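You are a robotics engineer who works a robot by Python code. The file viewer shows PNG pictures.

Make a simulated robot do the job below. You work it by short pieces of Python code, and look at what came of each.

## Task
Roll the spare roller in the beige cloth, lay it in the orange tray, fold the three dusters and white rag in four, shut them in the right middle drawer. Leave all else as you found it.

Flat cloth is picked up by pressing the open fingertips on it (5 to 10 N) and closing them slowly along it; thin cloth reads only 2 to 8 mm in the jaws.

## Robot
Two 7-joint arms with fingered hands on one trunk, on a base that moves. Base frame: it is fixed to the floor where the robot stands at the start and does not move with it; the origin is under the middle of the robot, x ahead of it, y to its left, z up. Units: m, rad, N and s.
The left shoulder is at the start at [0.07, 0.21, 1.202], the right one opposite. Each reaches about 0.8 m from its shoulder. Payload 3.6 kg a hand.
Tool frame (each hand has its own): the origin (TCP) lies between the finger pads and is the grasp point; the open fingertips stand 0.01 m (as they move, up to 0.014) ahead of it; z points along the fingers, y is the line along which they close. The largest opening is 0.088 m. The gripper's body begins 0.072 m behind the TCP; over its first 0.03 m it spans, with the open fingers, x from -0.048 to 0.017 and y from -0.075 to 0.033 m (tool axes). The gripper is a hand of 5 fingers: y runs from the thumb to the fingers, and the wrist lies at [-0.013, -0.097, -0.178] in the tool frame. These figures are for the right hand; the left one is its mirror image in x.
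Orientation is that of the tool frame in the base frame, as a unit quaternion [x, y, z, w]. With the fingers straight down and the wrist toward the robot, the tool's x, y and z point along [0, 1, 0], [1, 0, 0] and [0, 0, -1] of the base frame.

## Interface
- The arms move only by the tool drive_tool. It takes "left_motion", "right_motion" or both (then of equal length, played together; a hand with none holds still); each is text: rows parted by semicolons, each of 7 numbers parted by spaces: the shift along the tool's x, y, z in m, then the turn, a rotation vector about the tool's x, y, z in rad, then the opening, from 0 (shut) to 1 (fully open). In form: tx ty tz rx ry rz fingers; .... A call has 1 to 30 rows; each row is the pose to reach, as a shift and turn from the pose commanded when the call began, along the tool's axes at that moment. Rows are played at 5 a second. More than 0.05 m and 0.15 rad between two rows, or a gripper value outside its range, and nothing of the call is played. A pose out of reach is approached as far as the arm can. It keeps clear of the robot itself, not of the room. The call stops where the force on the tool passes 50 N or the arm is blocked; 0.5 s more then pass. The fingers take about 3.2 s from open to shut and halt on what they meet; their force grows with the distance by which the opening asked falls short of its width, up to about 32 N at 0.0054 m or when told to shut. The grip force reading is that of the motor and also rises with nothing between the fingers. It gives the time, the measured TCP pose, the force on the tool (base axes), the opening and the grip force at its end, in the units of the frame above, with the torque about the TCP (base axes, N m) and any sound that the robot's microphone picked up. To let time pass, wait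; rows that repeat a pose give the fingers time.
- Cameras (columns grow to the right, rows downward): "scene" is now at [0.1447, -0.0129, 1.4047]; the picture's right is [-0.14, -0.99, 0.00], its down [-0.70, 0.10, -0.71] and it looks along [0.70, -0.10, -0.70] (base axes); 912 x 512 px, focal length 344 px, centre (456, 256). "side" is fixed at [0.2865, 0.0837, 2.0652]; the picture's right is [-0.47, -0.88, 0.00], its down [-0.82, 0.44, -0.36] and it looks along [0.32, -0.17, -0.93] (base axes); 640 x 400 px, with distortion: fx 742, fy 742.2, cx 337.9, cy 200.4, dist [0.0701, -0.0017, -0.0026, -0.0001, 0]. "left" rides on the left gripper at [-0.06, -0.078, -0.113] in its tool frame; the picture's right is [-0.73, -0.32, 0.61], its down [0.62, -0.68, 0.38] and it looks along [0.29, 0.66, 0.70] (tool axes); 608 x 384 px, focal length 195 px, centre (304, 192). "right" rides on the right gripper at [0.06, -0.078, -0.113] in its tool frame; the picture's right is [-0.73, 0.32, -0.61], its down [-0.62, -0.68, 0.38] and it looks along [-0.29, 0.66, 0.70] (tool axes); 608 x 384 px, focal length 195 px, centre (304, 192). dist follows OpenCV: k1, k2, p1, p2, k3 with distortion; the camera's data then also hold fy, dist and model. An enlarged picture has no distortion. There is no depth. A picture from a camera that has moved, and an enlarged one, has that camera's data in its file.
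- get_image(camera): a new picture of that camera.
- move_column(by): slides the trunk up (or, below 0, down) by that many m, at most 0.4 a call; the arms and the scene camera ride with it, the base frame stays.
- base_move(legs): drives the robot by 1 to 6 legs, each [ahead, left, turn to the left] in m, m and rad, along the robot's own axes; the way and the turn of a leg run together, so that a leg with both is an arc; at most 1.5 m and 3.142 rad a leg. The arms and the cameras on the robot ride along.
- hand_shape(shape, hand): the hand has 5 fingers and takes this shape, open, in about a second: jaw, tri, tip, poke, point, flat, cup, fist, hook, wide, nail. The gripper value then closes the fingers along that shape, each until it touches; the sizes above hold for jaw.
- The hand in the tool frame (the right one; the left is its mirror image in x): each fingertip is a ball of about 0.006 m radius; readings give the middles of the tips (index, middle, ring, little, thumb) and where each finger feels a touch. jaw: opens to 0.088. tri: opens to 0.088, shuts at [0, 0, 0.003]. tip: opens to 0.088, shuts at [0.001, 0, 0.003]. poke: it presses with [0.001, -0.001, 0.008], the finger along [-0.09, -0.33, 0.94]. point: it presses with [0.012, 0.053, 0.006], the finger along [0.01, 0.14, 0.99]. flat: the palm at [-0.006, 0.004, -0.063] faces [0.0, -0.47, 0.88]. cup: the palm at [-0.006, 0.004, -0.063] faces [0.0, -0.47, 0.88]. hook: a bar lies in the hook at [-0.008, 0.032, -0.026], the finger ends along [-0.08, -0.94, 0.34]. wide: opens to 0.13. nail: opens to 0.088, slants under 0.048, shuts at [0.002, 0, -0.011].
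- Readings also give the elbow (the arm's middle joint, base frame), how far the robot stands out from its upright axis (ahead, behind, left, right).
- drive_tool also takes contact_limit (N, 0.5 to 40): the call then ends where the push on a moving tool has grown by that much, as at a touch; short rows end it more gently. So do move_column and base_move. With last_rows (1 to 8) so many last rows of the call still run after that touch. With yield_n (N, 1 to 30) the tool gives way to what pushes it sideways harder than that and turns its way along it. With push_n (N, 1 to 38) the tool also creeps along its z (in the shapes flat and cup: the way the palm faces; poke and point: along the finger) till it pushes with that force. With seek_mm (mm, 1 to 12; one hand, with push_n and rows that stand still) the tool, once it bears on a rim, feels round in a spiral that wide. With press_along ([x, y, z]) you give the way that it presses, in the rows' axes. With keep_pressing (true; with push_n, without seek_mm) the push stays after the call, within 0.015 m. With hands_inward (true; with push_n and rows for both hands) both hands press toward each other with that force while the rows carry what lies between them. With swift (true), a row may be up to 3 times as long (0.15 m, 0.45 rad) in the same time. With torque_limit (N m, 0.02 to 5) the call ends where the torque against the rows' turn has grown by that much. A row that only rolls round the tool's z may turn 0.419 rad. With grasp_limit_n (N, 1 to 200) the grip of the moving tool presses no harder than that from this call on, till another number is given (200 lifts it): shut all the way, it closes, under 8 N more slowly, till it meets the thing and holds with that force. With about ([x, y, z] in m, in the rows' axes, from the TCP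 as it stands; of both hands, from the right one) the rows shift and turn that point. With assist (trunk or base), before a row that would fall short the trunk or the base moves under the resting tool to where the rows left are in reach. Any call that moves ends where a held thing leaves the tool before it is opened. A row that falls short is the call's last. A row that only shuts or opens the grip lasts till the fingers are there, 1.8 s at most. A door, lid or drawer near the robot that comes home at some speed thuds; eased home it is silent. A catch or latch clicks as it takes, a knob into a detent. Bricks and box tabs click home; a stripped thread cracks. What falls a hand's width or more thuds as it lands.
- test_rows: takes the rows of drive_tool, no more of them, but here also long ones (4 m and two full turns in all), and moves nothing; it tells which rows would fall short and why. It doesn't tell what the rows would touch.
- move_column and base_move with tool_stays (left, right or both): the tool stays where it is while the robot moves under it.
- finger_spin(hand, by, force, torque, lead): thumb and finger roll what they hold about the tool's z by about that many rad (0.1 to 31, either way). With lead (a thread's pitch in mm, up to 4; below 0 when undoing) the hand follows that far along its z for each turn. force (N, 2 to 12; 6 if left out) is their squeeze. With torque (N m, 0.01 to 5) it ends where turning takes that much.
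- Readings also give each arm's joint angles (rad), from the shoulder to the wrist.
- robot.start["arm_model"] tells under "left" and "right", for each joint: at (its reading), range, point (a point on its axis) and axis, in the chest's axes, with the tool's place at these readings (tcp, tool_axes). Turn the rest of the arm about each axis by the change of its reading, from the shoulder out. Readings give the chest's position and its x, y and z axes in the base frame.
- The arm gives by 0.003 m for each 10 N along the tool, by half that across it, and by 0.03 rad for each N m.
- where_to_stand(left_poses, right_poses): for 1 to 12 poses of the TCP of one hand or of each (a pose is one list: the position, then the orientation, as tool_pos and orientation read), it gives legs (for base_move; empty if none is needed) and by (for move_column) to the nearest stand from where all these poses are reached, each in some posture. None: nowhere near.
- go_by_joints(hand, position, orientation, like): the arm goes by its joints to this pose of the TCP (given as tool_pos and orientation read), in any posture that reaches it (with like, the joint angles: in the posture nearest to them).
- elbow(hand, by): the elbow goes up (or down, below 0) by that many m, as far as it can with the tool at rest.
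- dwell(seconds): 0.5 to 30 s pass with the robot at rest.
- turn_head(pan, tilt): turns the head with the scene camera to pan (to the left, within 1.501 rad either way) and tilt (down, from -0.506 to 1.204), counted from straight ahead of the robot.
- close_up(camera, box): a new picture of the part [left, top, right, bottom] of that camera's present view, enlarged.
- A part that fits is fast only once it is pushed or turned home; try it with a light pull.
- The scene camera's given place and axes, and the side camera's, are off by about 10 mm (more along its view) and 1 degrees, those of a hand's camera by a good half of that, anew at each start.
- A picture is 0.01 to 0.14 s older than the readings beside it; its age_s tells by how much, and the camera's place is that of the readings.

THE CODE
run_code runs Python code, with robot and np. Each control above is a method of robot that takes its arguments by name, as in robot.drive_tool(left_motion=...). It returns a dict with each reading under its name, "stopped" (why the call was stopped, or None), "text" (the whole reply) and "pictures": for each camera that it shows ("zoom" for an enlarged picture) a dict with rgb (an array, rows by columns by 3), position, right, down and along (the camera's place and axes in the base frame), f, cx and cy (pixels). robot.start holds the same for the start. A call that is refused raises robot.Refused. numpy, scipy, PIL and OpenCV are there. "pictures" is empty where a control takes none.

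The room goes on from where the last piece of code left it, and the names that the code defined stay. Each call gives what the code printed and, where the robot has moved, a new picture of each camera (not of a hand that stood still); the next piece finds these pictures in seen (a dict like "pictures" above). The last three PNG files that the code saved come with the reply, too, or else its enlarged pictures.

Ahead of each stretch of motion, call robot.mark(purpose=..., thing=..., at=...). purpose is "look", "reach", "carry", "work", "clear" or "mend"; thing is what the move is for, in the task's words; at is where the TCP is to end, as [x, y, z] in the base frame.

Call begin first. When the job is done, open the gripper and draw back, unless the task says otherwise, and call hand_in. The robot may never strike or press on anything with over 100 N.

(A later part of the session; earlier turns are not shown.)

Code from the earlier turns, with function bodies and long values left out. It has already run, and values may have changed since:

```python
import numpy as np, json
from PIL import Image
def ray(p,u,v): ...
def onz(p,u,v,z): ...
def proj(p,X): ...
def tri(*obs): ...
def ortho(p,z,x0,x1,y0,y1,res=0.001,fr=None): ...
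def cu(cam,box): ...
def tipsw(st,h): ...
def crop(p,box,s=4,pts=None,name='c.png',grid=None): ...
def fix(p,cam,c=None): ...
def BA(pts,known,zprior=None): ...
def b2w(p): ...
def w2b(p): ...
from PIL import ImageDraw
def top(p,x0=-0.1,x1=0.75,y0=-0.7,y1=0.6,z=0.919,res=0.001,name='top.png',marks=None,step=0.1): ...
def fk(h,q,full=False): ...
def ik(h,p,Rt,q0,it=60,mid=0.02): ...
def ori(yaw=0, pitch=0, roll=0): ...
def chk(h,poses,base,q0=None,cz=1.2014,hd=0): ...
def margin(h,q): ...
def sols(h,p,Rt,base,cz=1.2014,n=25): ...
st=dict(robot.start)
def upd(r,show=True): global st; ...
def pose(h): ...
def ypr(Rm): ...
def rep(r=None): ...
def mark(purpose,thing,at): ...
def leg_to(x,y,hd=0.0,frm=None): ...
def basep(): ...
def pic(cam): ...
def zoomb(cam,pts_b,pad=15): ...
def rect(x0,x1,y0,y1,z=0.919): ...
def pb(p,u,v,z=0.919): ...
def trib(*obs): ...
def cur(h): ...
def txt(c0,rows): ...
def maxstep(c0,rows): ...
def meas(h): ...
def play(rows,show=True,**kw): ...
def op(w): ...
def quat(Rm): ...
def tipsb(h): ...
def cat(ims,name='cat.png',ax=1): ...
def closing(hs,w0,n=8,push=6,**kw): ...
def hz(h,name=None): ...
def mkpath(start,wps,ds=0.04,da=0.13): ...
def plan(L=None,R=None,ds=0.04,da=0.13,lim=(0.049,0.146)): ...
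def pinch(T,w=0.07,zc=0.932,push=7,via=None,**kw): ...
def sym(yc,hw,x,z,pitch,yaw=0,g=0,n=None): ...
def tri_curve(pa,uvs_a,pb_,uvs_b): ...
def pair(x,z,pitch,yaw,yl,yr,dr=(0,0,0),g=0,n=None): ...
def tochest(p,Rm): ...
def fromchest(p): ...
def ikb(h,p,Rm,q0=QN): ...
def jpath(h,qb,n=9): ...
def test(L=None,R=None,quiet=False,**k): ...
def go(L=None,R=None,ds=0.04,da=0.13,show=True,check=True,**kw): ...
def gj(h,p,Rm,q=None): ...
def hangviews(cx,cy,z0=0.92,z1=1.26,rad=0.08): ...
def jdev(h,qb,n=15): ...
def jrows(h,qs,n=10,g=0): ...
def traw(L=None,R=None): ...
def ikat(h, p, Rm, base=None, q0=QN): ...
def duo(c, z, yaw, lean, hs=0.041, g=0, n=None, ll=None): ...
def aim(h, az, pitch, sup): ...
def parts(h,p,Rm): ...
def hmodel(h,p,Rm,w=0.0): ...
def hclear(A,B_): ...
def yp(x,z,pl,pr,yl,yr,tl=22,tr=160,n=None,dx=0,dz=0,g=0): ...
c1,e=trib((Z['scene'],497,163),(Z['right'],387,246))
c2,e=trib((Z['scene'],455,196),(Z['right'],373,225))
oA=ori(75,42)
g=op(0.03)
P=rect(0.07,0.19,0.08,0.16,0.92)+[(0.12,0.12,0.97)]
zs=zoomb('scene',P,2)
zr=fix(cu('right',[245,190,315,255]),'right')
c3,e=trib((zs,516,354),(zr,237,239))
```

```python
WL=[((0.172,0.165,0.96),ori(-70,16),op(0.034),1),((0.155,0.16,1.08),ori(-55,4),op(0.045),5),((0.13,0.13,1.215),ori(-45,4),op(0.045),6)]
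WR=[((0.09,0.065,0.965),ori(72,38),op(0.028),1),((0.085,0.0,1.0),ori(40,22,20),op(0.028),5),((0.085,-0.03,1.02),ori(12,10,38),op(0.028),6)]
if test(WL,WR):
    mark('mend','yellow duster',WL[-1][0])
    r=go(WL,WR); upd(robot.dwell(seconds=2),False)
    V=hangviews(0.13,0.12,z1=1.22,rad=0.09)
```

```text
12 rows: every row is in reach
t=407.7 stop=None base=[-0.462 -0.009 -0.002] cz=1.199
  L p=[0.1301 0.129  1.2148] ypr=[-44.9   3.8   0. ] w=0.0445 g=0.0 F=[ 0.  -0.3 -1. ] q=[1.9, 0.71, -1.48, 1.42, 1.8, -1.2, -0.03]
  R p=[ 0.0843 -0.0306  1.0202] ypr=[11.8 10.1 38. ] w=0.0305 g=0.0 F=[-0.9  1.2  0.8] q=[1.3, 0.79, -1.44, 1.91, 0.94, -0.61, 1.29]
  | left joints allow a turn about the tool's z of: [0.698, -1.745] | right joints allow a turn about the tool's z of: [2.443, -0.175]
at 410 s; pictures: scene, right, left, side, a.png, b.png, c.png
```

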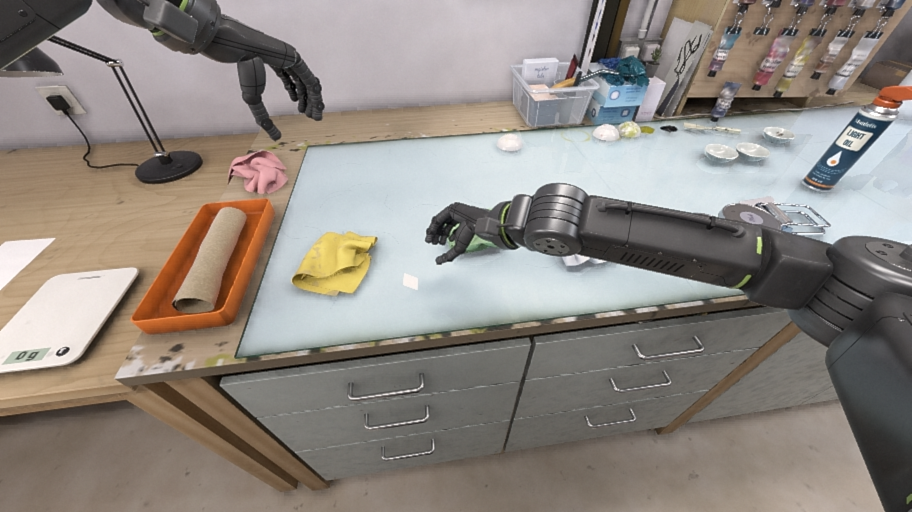

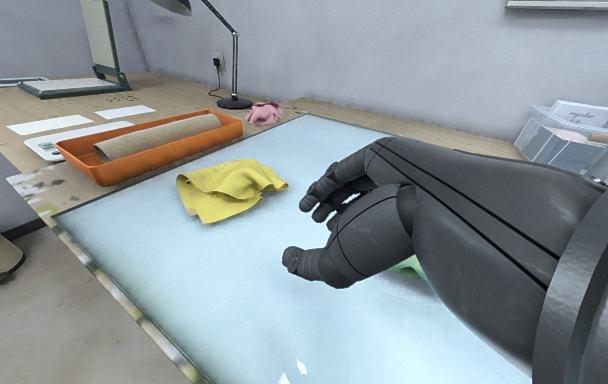

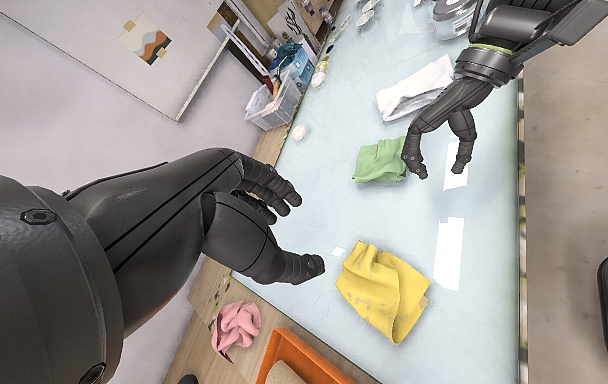

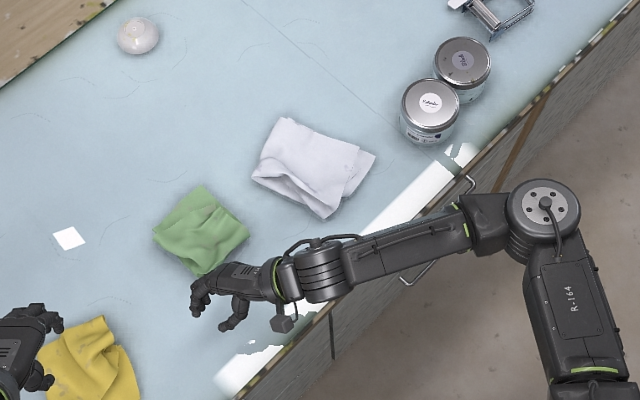

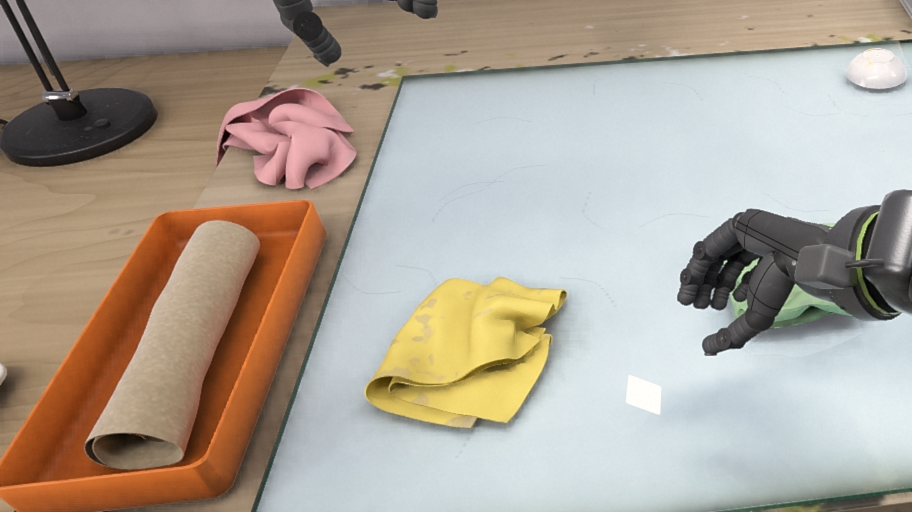

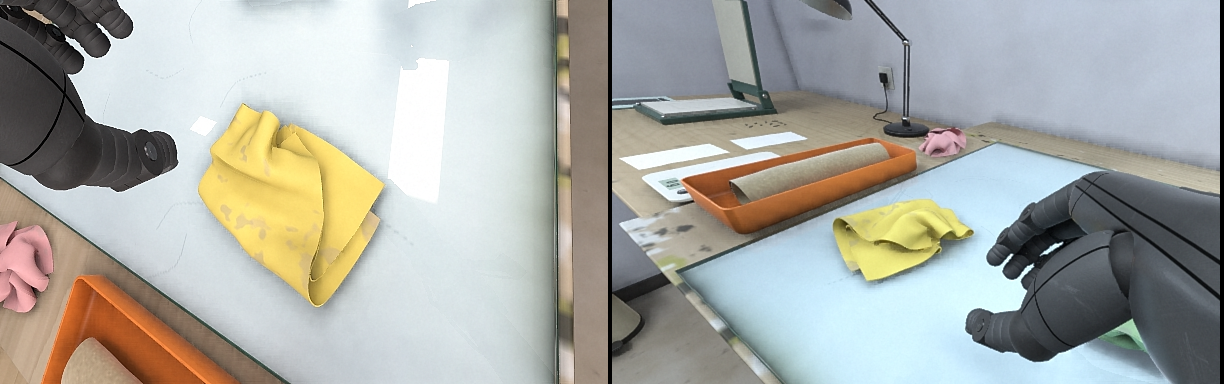

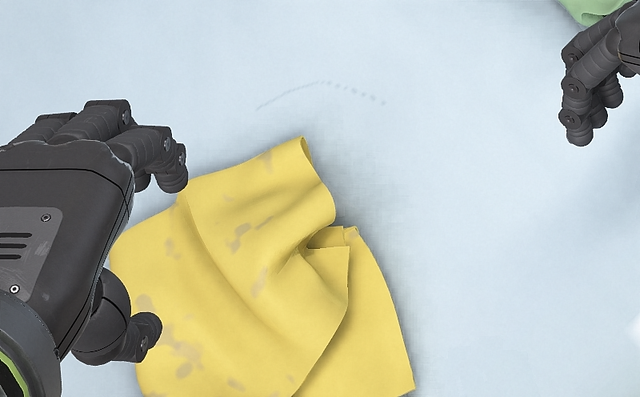

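```python
P=rect(0.09,0.23,0.07,0.22,0.92)+rect(0.09,0.23,0.07,0.22,0.95)
Z={c:zoomb(c,P,2) for c in ['scene','left','right']}
Image.fromarray(Z['scene']['rgb']).save('a.png'); Image.fromarray(Z['right']['rgb']).resize((1216,768),Image.LANCZOS).save('b.png')
top(Z['left'],0.07,0.26,0.05,0.25,z=0.928,res=0.0003,name='c.png',step=0.05)
```

```text
at 410 s; pictures: a.png, b.png, c.png
```

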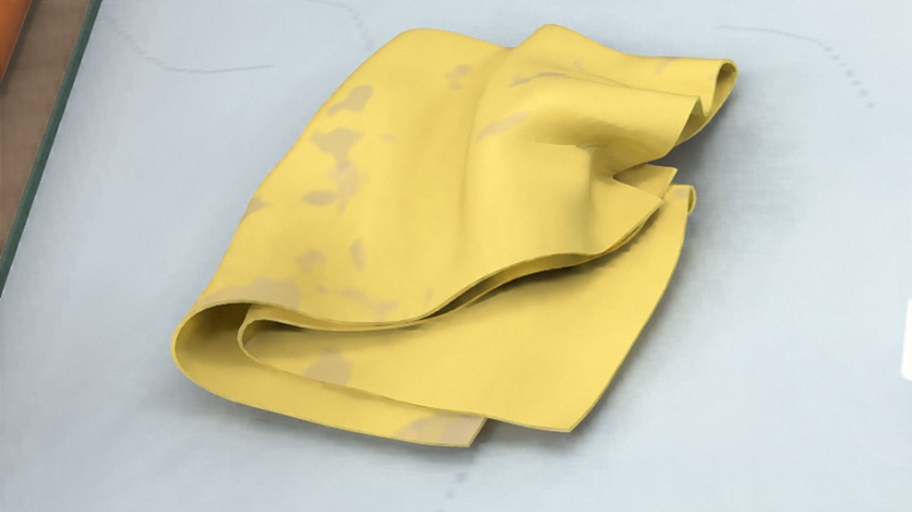

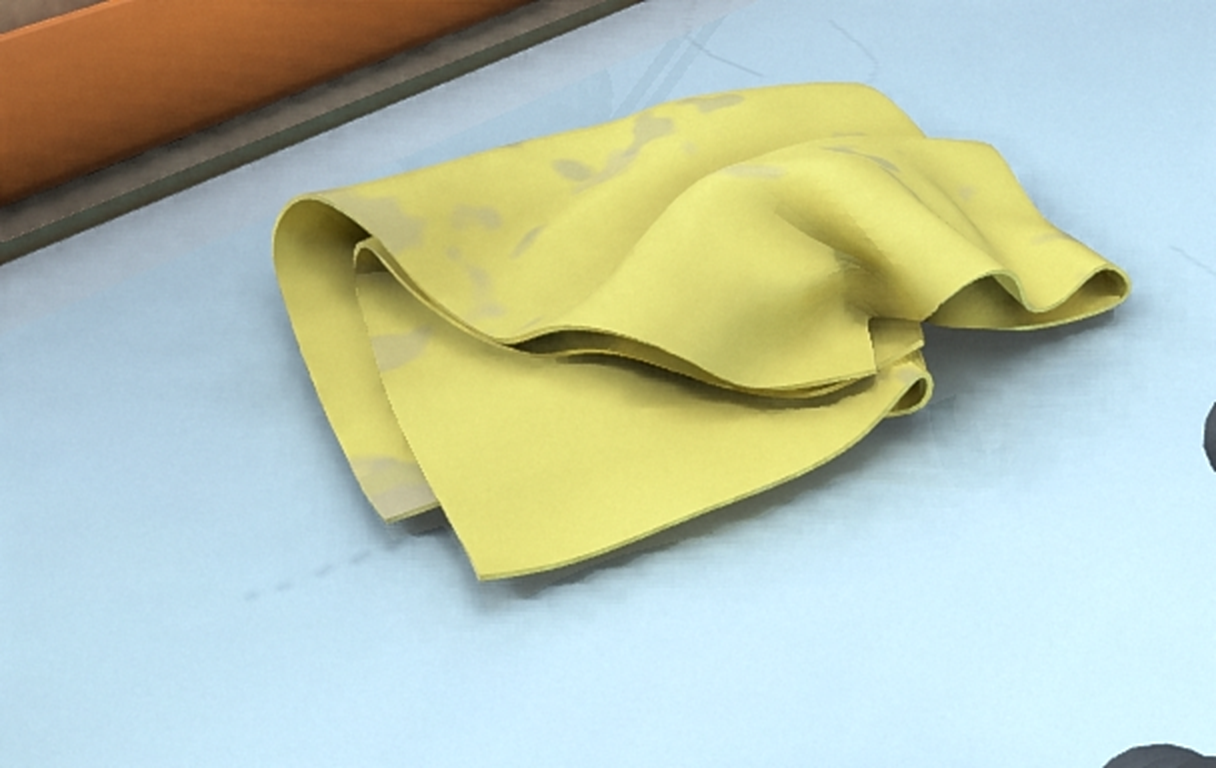

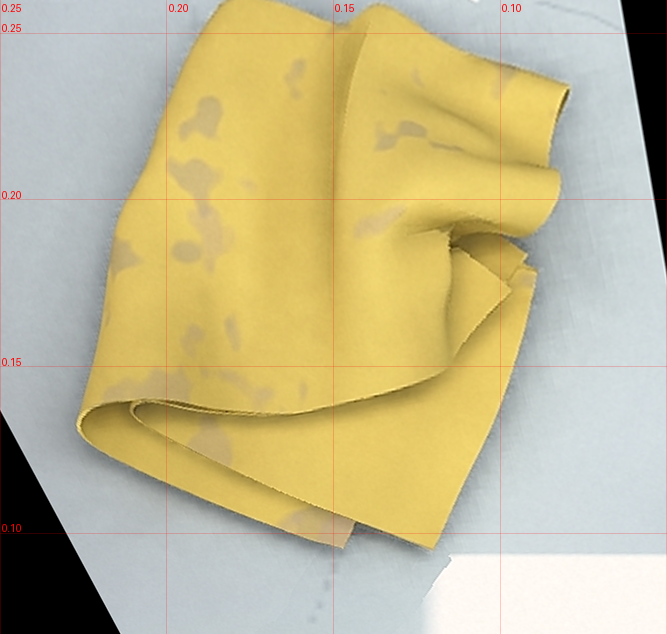

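```python
S,Rc,Lc=Z['scene'],Z['right'],Z['left']
h=lambda L:[(u/2,v/2) for u,v in L]
pl2=h([(385,265),(430,310),(500,345),(550,355),(600,352),(650,361),(700,378),(750,392),(820,395),(870,378),(922,347)])
pl1=h([(420,275),(470,330),(510,343),(560,326),(610,331),(680,357),(740,386),(800,385),(875,374)])
Image.fromarray(Lc['rgb']).resize((1216,768),Image.LANCZOS).save('a.png')
print(tri_curve(S,[(400,328),(450,312),(480,293),(520,274),(560,265),(600,258),(630,240)],Rc,pl2))
print(tri_curve(S,[(400,321),(450,301),(480,280),(520,261),(560,254),(600,253),(630,230)],Rc,pl1))
print(trib((S,663,201),(Rc,875/2,374/2)),trib((S,570,432),(Rc,481/2,578/2)),trib((S,470,446),(Rc,389/2,522/2)))
```

```text
[[0.1419 0.1709 0.9218 0.0002]
 [0.1294 0.1515 0.9392 0.0002]
 [0.1113 0.1358 0.9636 0.    ]
 [0.1003 0.1209 0.9802 0.    ]
 [0.095  0.1091 0.9873 0.    ]
 [0.092  0.0983 0.9914 0.    ]
 [0.0822 0.0876 1.0063 0.    ]]
[[0.1326 0.1664 0.9341 0.    ]
 [0.1189 0.1466 0.954  0.    ]
 [0.1089 0.1338 0.9708 0.    ]
 [0.1006 0.1199 0.9846 0.    ]
 [0.0947 0.1081 0.9915 0.    ]
 [0.091  0.0977 0.9942 0.    ]
 [0.1063 0.0929 0.9857 0.    ]]
(array([0.1696, 0.0971, 0.933 ]), [0.0002, 0.0002]) (array([0.0949, 0.1204, 0.9246]), [0.0005, 0.0005]) (array([0.096 , 0.1472, 0.9221]), [0.0005, 0.0005])
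at 410 s; pictures: a.png
```

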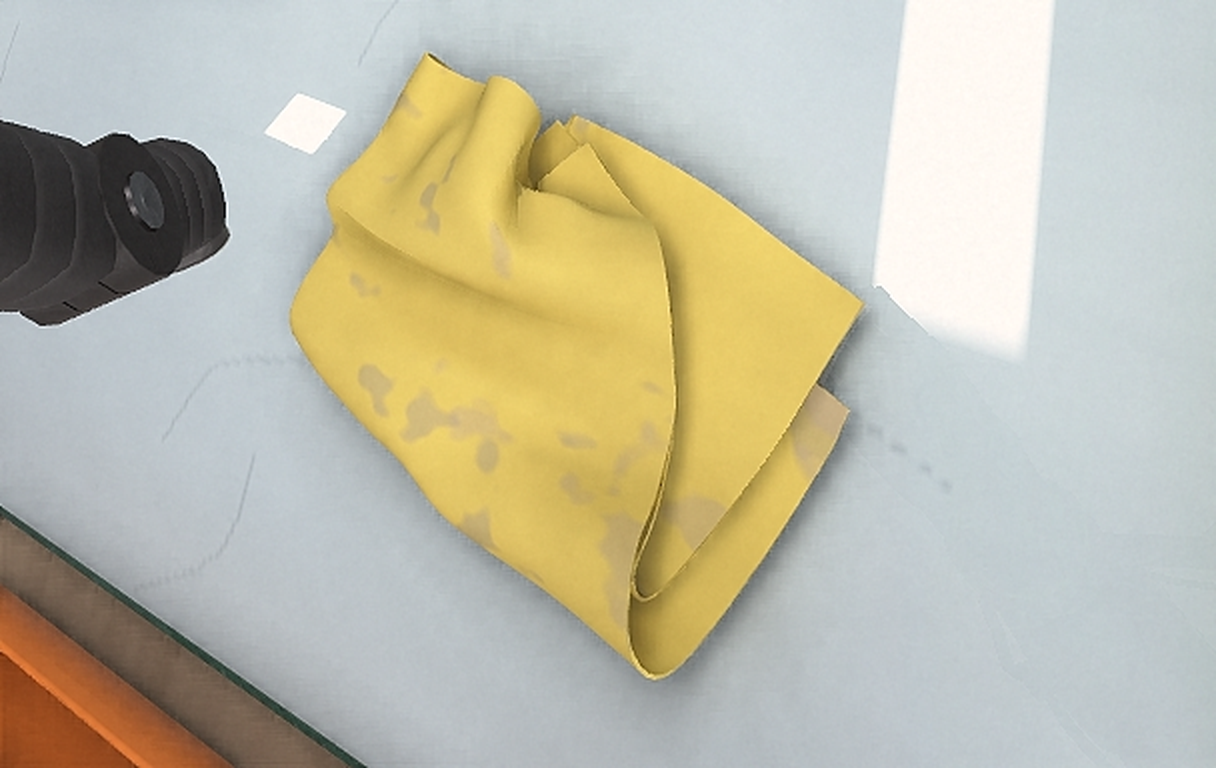

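```python
plL=h([(588,143),(615,180),(645,215),(662,250),(670,310),(675,380),(672,440),(660,490),(640,550)])
print(tri_curve(Rc,pl1[1:],Lc,plL))
print(tri_curve(Rc,pl2[2:-1],Lc,plL))
```

```text
[[0.1351 0.173  0.9304 0.    ]
 [0.135  0.1602 0.9331 0.    ]
 [0.1352 0.1429 0.9451 0.    ]
 [0.1372 0.1311 0.9481 0.0001]
 [0.143  0.1204 0.9431 0.    ]
 [0.1505 0.114  0.9343 0.0001]
 [0.1596 0.1076 0.9315 0.0001]
 [0.1706 0.0981 0.9316 0.0001]]
[[0.1352 0.1641 0.9307 0.    ]
 [0.1366 0.1504 0.9337 0.0001]
 [0.1382 0.1369 0.9398 0.0001]
 [0.1408 0.1264 0.9408 0.    ]
 [0.1456 0.1191 0.937  0.    ]
 [0.1518 0.1133 0.932  0.0001]
 [0.1627 0.106  0.9275 0.0001]
 [0.1701 0.0989 0.9306 0.0001]]
at 410 s; pictures: none, as the robot has not moved
```

```python
sc=pic('scene'); sd=pic('side')
Image.fromarray(sc['rgb']).save('a.png')
top(sd,name='b.png')
z=zoomb('scene',rect(0.05,0.3,0.04,0.26),6); Image.fromarray(z['rgb']).save('c.png')
rep()
```

```text
t=409.7 stop=None base=[-0.462 -0.009 -0.002] cz=1.199
  L p=[0.13   0.129  1.2148] ypr=[-44.9   3.8   0. ] w=0.0445 g=0.0 F=[ 0.2 -0.1 -0.5] q=[1.9, 0.72, -1.48, 1.42, 1.8, -1.2, -0.03]
  R p=[ 0.0841 -0.0305  1.0202] ypr=[11.8 10.1 38. ] w=0.0305 g=0.1 F=[-0.7  1.3  0.7] q=[1.3, 0.79, -1.44, 1.91, 0.94, -0.61, 1.29]
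at 410 s; pictures: a.png, b.png, c.png
```

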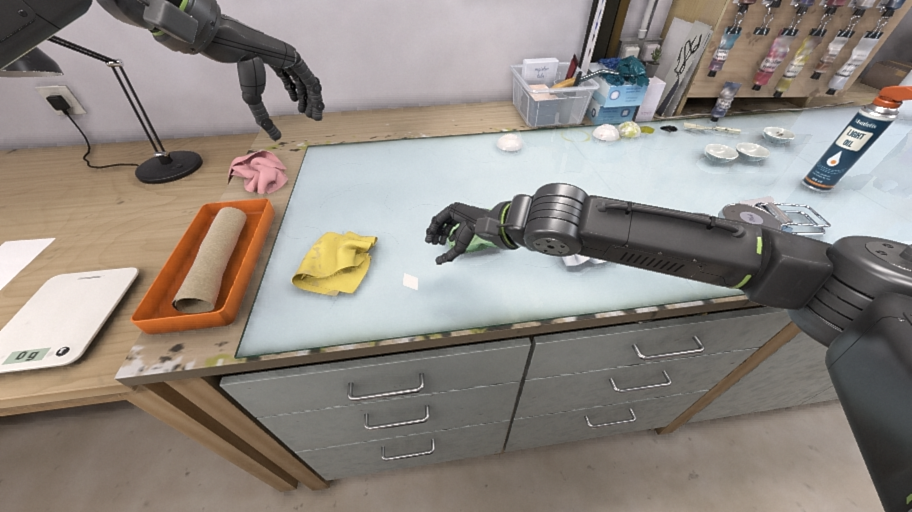

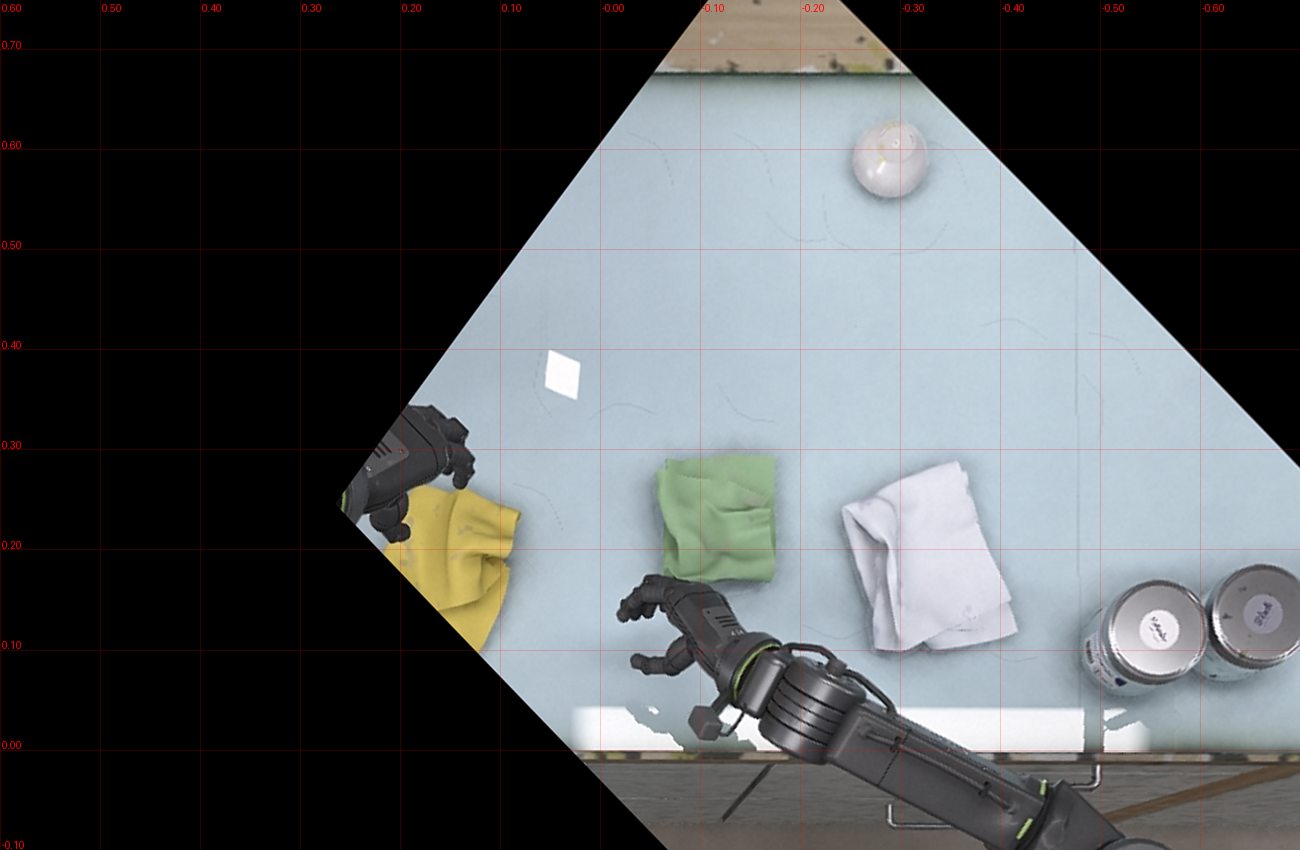

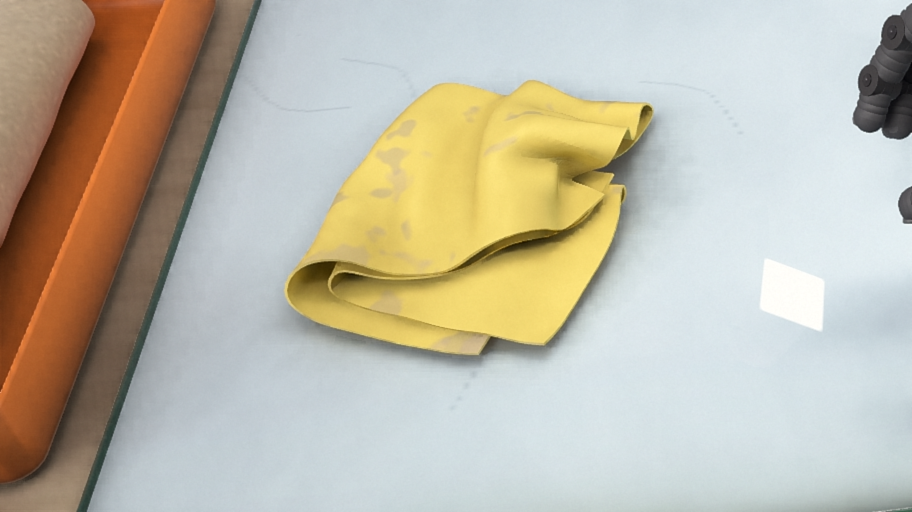

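```python
P=rect(0.08,0.28,0.06,0.24)+[(0.2,0.1,0.96)]
V={c:zoomb(c,P,4) for c in ['scene','side','left','right']}
Image.fromarray(V['right']['rgb']).resize((1216,768)).save('a.png'); Image.fromarray(V['left']['rgb']).resize((1216,768)).save('b.png'); Image.fromarray(V['side']['rgb']).resize((1280,800)).save('c.png')
for c in V: print(c,V[c]['rgb'].shape,w2b(V[c]['position']).round(3))
```

```text
scene (512, 912, 3) [-0.306 -0.009  1.394]
side (397, 640, 3) [-0.207  0.002  2.074]
left (384, 608, 3) [0.025 0.145 1.321]
right (384, 608, 3) [-0.    -0.069  1.124]
at 410 s; pictures: a.png, b.png, c.png
```

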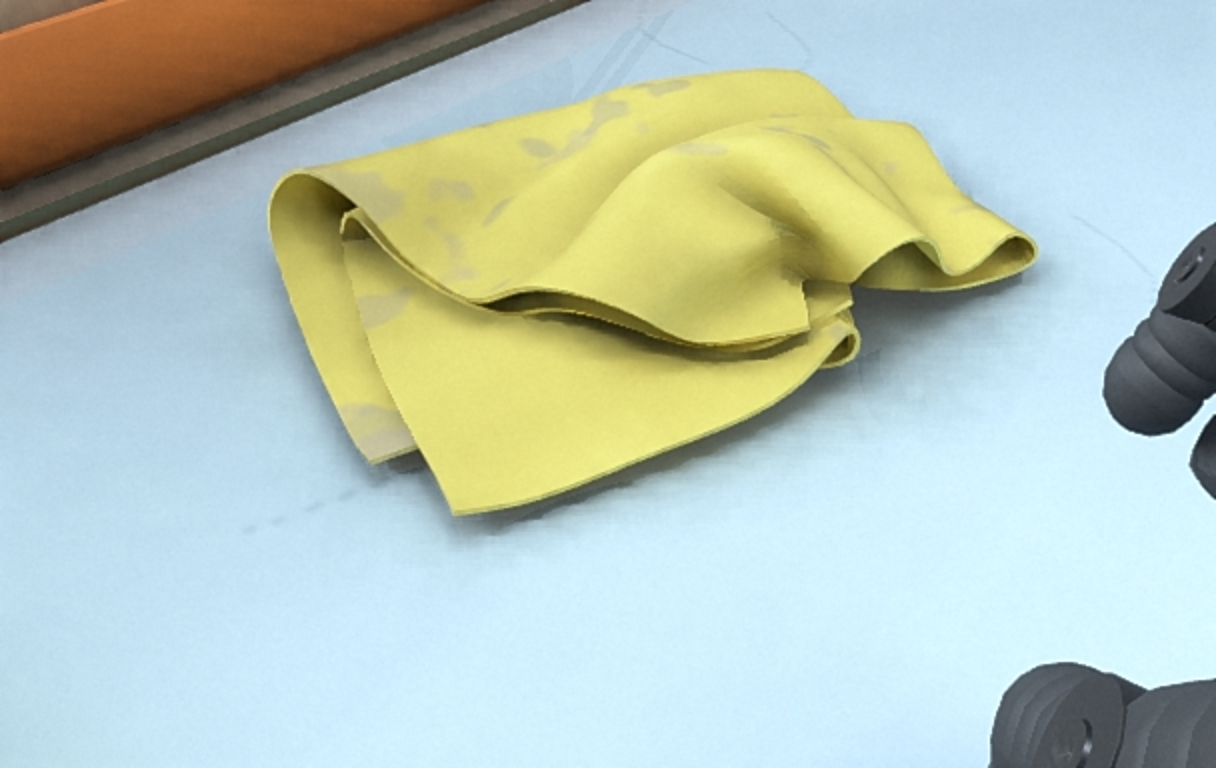

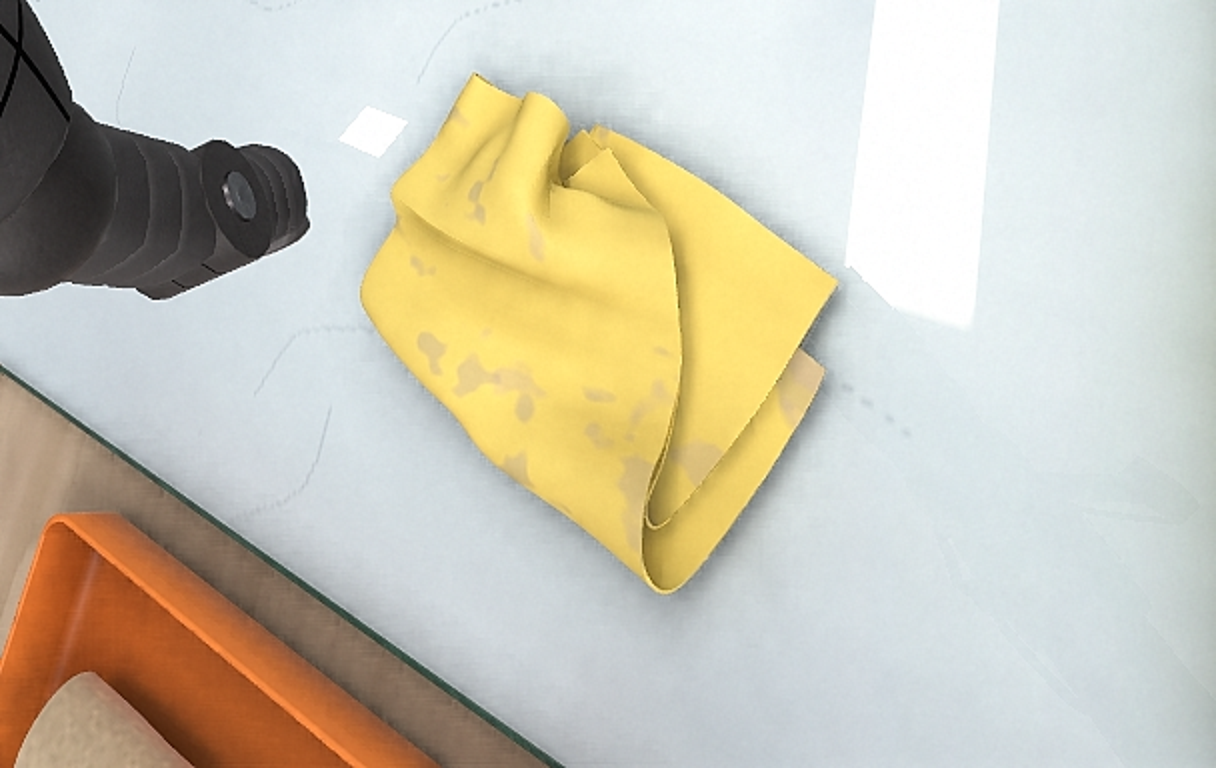

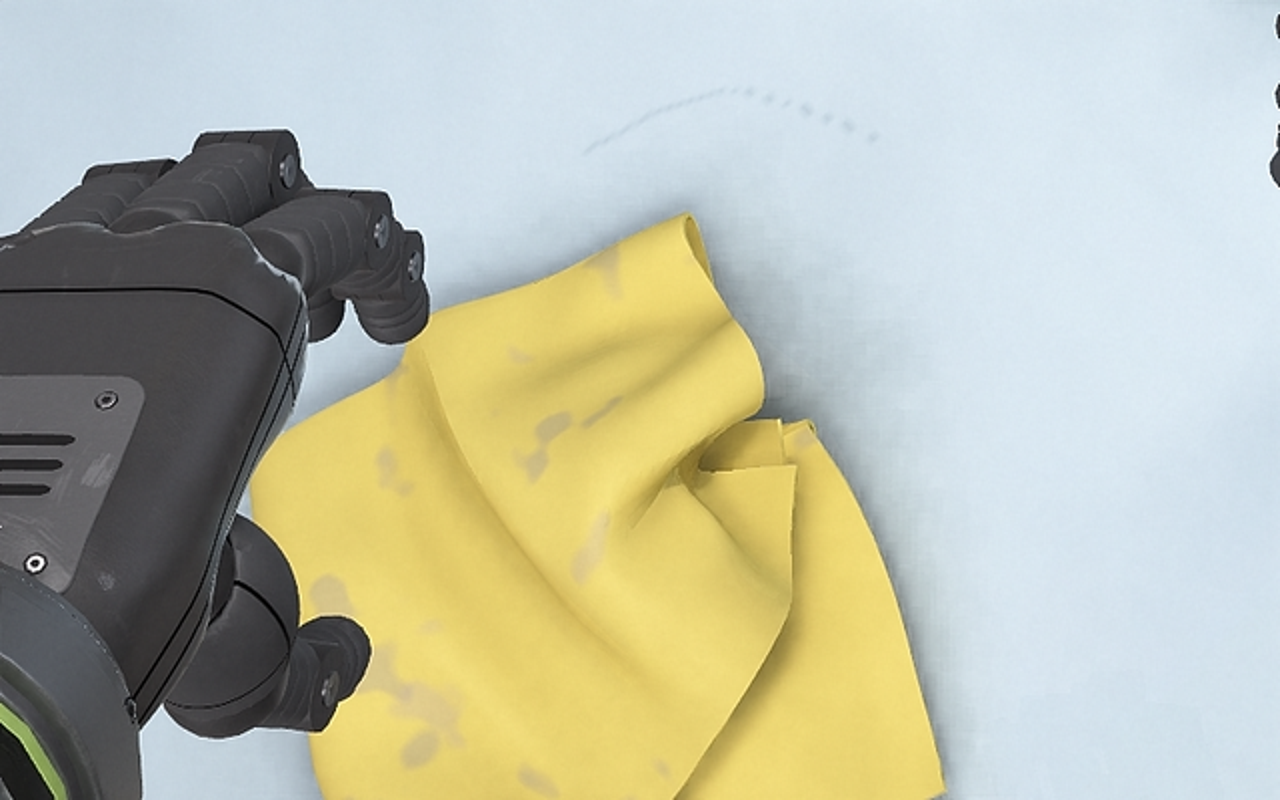

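```python
E=np.array([0.1395,0.131]); az=26; u=np.array([np.cos(np.radians(az)),np.sin(np.radians(az))])
Rc=ori(az,42)
W=[(np.r_[E-0.04*u+[0,-0.015],0.985],ori(az-2,34,8),op(0.034)),(np.r_[E-0.008*u,0.951],Rc,op(0.034),3)]
full=W+[(np.r_[E+0.021*u,0.9485],Rc,op(0.034)),(np.array([0.135,0.13,0.985]),ori(8,42),0),(np.array([0.105,0.132,0.955]),ori(-14,42),0)]
print(test(R=full))
for w_ in full: print(hclear(hmodel('left',*pose('left'),0.045),hmodel('right',w_[0],w_[1],0.03)).round(3))
```

```text
16 rows: right hand would fall short: row 16 (row 16: the arm would meet the robot's body; short by 0.012 m and 0.087 rad; no clear posture reaches the last pose from here; it does with the base 0.0 m ahead and 0.1 to the left; it does with the tool turned by [-0.017, 0.262, 0.0] rad about the base axes; with assist the robot looks for a place from which the rows are in reach)
False
0.145
0.168
0.166
0.132
0.165
at 410 s; pictures: scene, side
```

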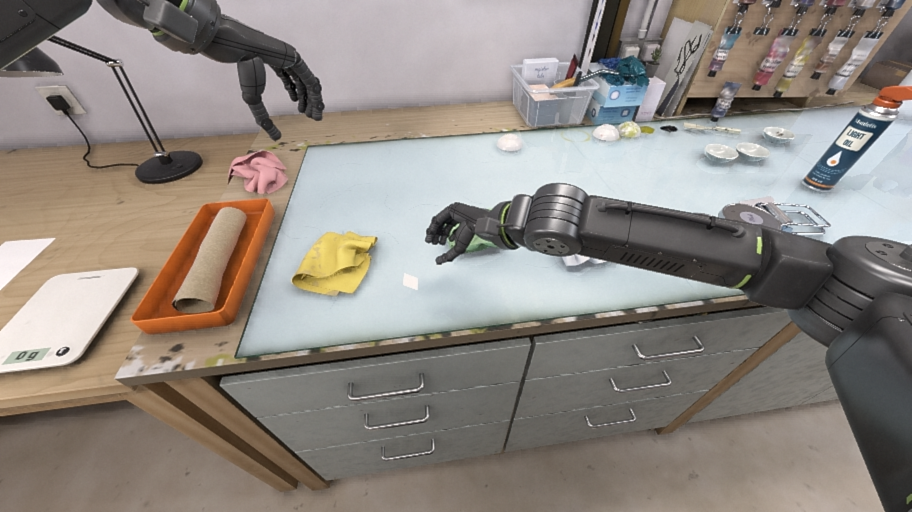

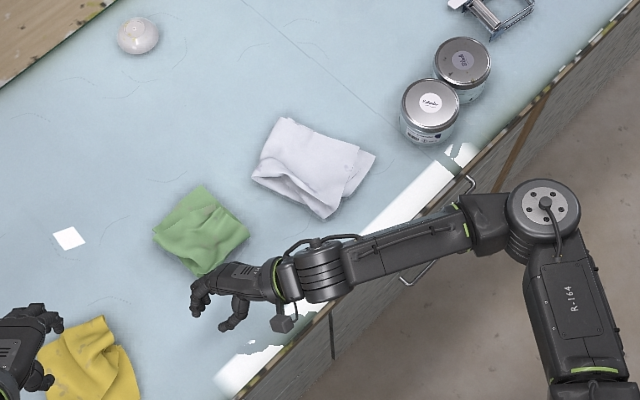

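```python
for a_,p_ in ((-4,42),(-8,38),(-10,35),(-14,33)):
    print(a_,p_,test(R=full[:-1]+[(np.array([0.105,0.132,0.955]),ori(a_,p_),0)],quiet=True))
mark('mend','yellow duster',W[-1][0])
r=go(R=W)
h=hz('right'); s=zoomb('scene',rect(0.08,0.22,0.07,0.2)+[(0.14,0.13,0.97)],4); l=zoomb('left',rect(0.08,0.22,0.07,0.2),4)
Image.fromarray(h['rgb']).resize((1216,768)).save('a.png'); Image.fromarray(s['rgb']).save('b.png'); Image.fromarray(l['rgb']).save('c.png')
print(tipsb('right').round(4))
```

```text
-4 42 True
-8 38 True
-10 35 True
17 rows: right hand would fall short: row 16, 17 (row 16: the arm would meet the robot's body; short by 0.006 m and 0.052 rad; the last pose is in reach with the trunk moved by -0.25 m; with assist the robot looks for a place from which the rows are in reach)
-14 33 False
t=412.8 stop=None base=[-0.462 -0.008 -0.002] cz=1.200
  L p=[0.1301 0.13   1.2147] ypr=[-44.9   3.7  -0.1] w=0.0445 g=0.0 F=[-0.3 -0.6 -0.9] q=[1.9, 0.72, -1.48, 1.42, 1.8, -1.2, -0.03]
  R p=[0.1324 0.1277 0.9516] ypr=[26.1 42.1  0.1] w=0.0347 g=0.0 F=[-1.1  0.6  2.4] q=[1.06, 0.18, -1.51, 1.52, -0.3, -0.88, 1.5]
  | right joints allow a turn about the tool's z of: [1.047, -5.236]
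[[0.1476 0.1408 0.9649]
 [0.1531 0.1288 0.9651]
 [0.1579 0.1146 0.9668]
 [0.1586 0.1015 0.9759]
 [0.1186 0.1207 0.9343]]
at 413 s; pictures: scene, right, side, a.png, b.png, c.png
```

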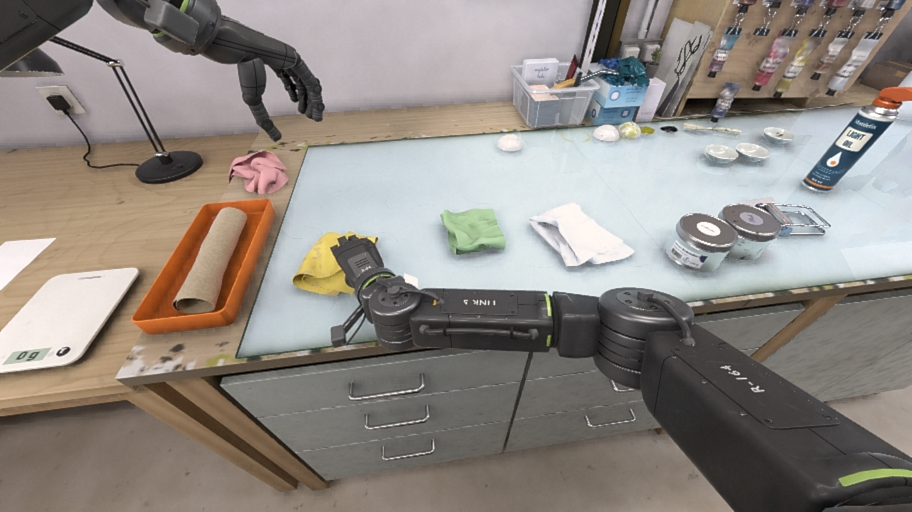

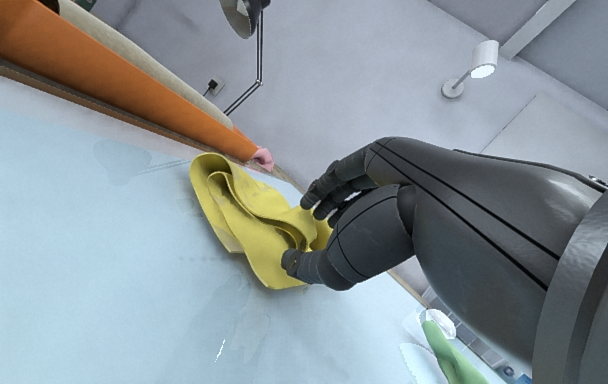

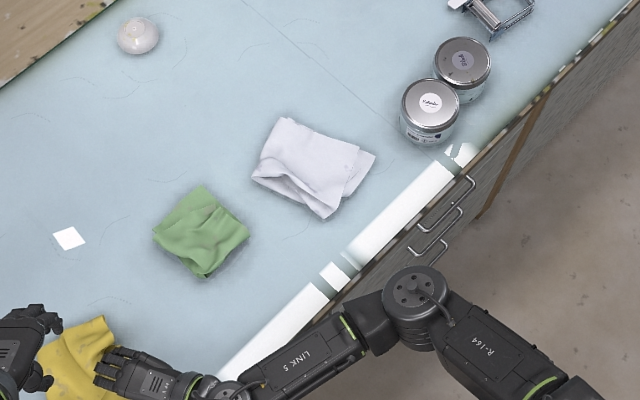

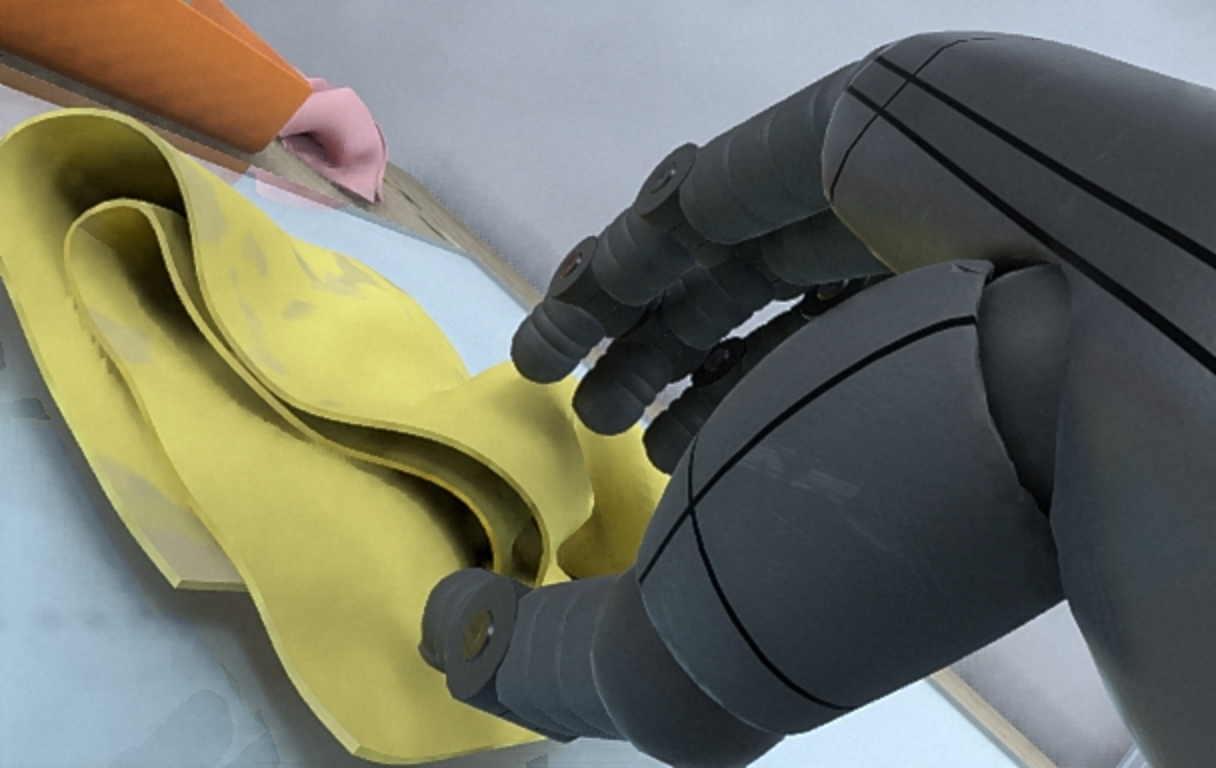

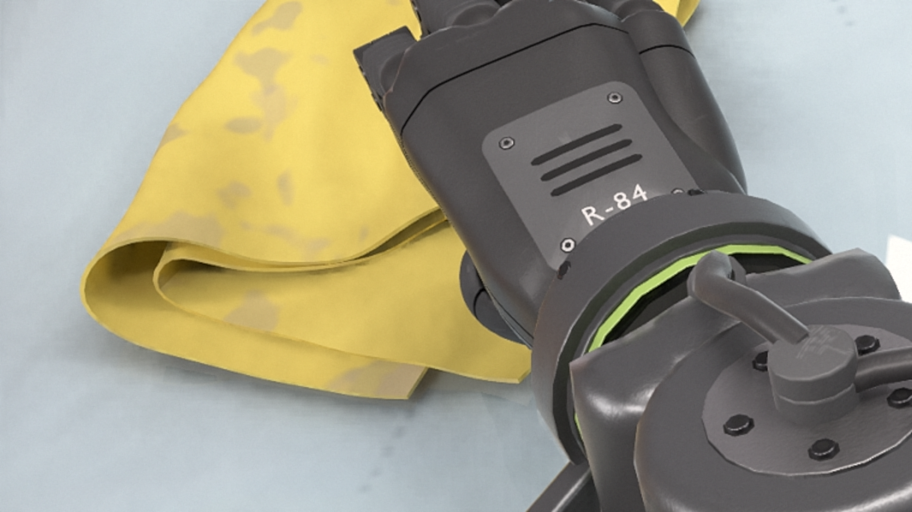

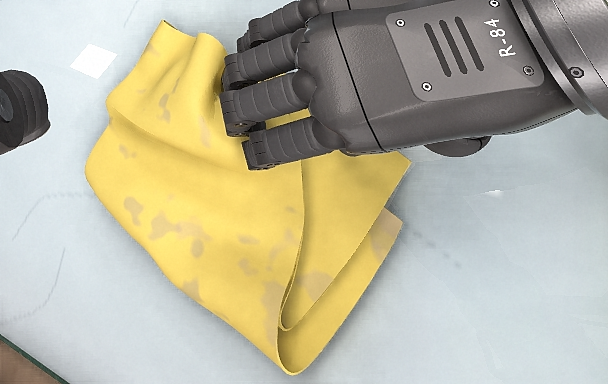

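```python
def overlay(p,pts,name,scale=2,rad=None,lab=True):
    im=Image.fromarray(p['rgb']); im=im.resize((im.width*scale,im.height*scale)); d=ImageDraw.Draw(im)
    pts=np.array(pts,float); uv=proj(p,b2w(pts))*scale
    for i,((a,b),X) in enumerate(zip(uv,pts)):
        r_=3 if rad is None else scale*p['f']*rad/((b2w(X)-p['position'])@p['along'])
        d.ellipse([a-r_,b-r_,a+r_,b+r_],outline=(255,0,0)); 
        if lab: d.text((a+2,b-4),str(i),fill=(0,0,255))
    im.save(name)
h=fix(cu('right',[260,190,340,280]),'right')
T=tipsb('right')[4]
overlay(h,[T,np.r_[E,0.931],np.r_[E+0.008*u,0.931]],'a.png',2,0.006)
overlay(h,[(0.1366,0.150,0.934),(0.138,0.137,0.940),(0.141,0.126,0.941),(0.146,0.119,0.937),(0.095,0.120,0.925),(0.096,0.147,0.922)],'b.png',2)
```

```text
at 413 s; pictures: a.png, b.png
```

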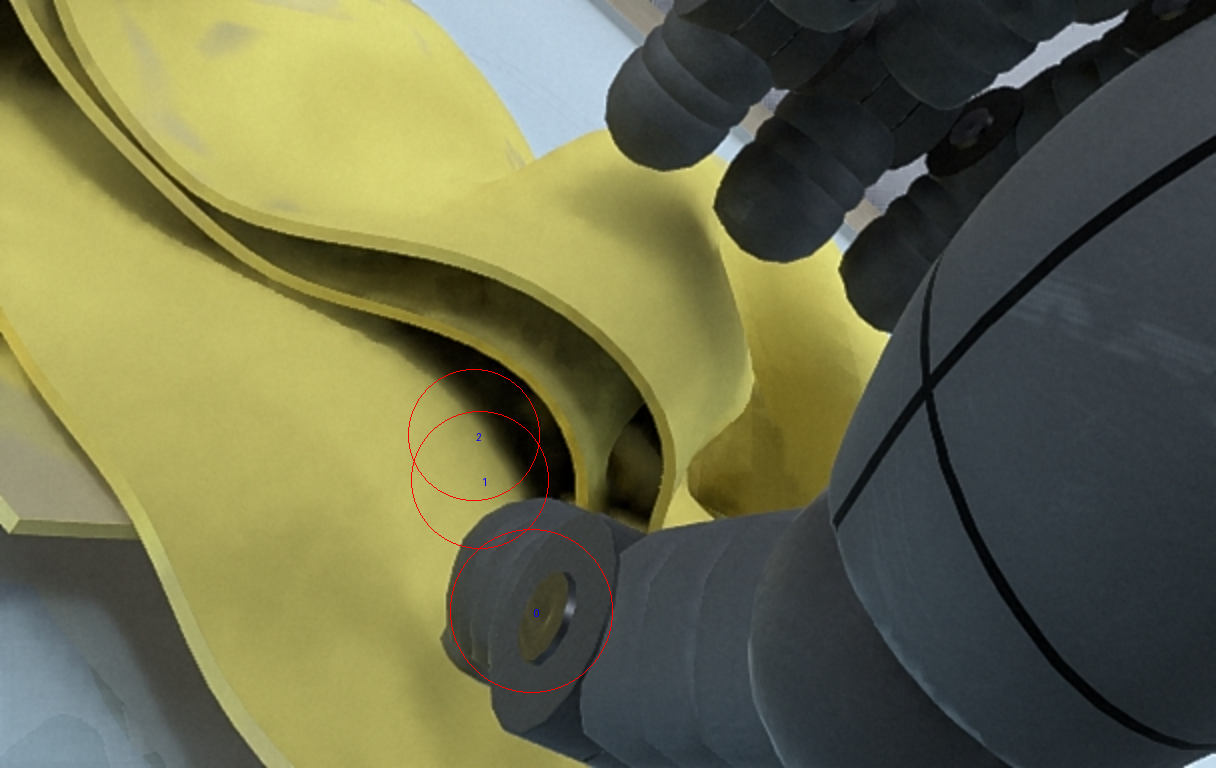

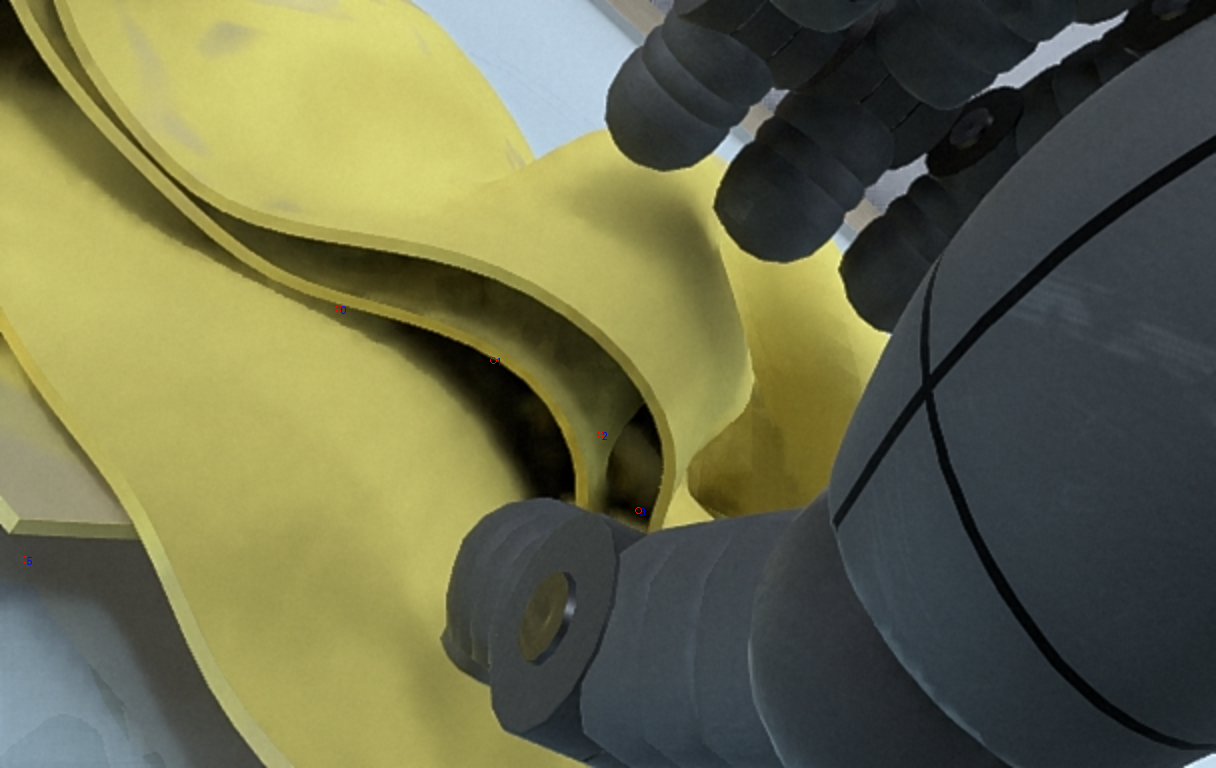

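```python
off=pose('right')[0]-tipsb('right')[4]
p1=np.r_[E-0.008*u+[0,0.001],0.9312]+off; p2=np.r_[E+0.008*u+[0,0.001],0.931]+off
mark('mend','yellow duster',p2)
r=go(R=[(p1,Rc,op(0.034),2),(p2,Rc,op(0.034),2),(p2+[0,0,0.001],Rc,0,1)],grasp_limit_n=14)
h=hz('right'); l=zoomb('left',rect(0.08,0.24,0.07,0.22),4)
Image.fromarray(h['rgb']).resize((1216,768)).save('a.png'); Image.fromarray(l['rgb']).save('c.png')
print(tipsb('right').round(4), st.get('right_touch'))
```

```text
t=414.3 stop=None base=[-0.462 -0.008 -0.002] cz=1.200
  L p=[0.13   0.1301 1.2147] ypr=[-44.9   3.7  -0.1] w=0.0445 g=0.0 F=[ 0.4 -0.4 -1. ] q=[1.9, 0.72, -1.48, 1.42, 1.8, -1.2, -0.03]
  R p=[0.1606 0.143  0.9492] ypr=[26.1 42.1  0.1] w=0.0204 g=0.0 F=[-0.8  0.7  2.2] q=[1.08, 0.09, -1.49, 1.35, -0.3, -0.79, 1.5]
  | right joints allow a turn about the tool's z of: [1.047, -2.269]
[[0.1702 0.153  0.9572]
 [0.176  0.1398 0.9562]
 [0.1786 0.1266 0.958 ]
 [0.1826 0.1149 0.9689]
 [0.1504 0.1378 0.9362]] [[0.005, 0.0188, 0.002], [-0.0085, 0.0193, 0.0019], [-0.0226, 0.0188, -0.0007], [-0.0354, 0.0176, -0.0073], [0.0, -0.0219, 0.0019]]
at 415 s; pictures: scene, right, side, a.png, c.png
```

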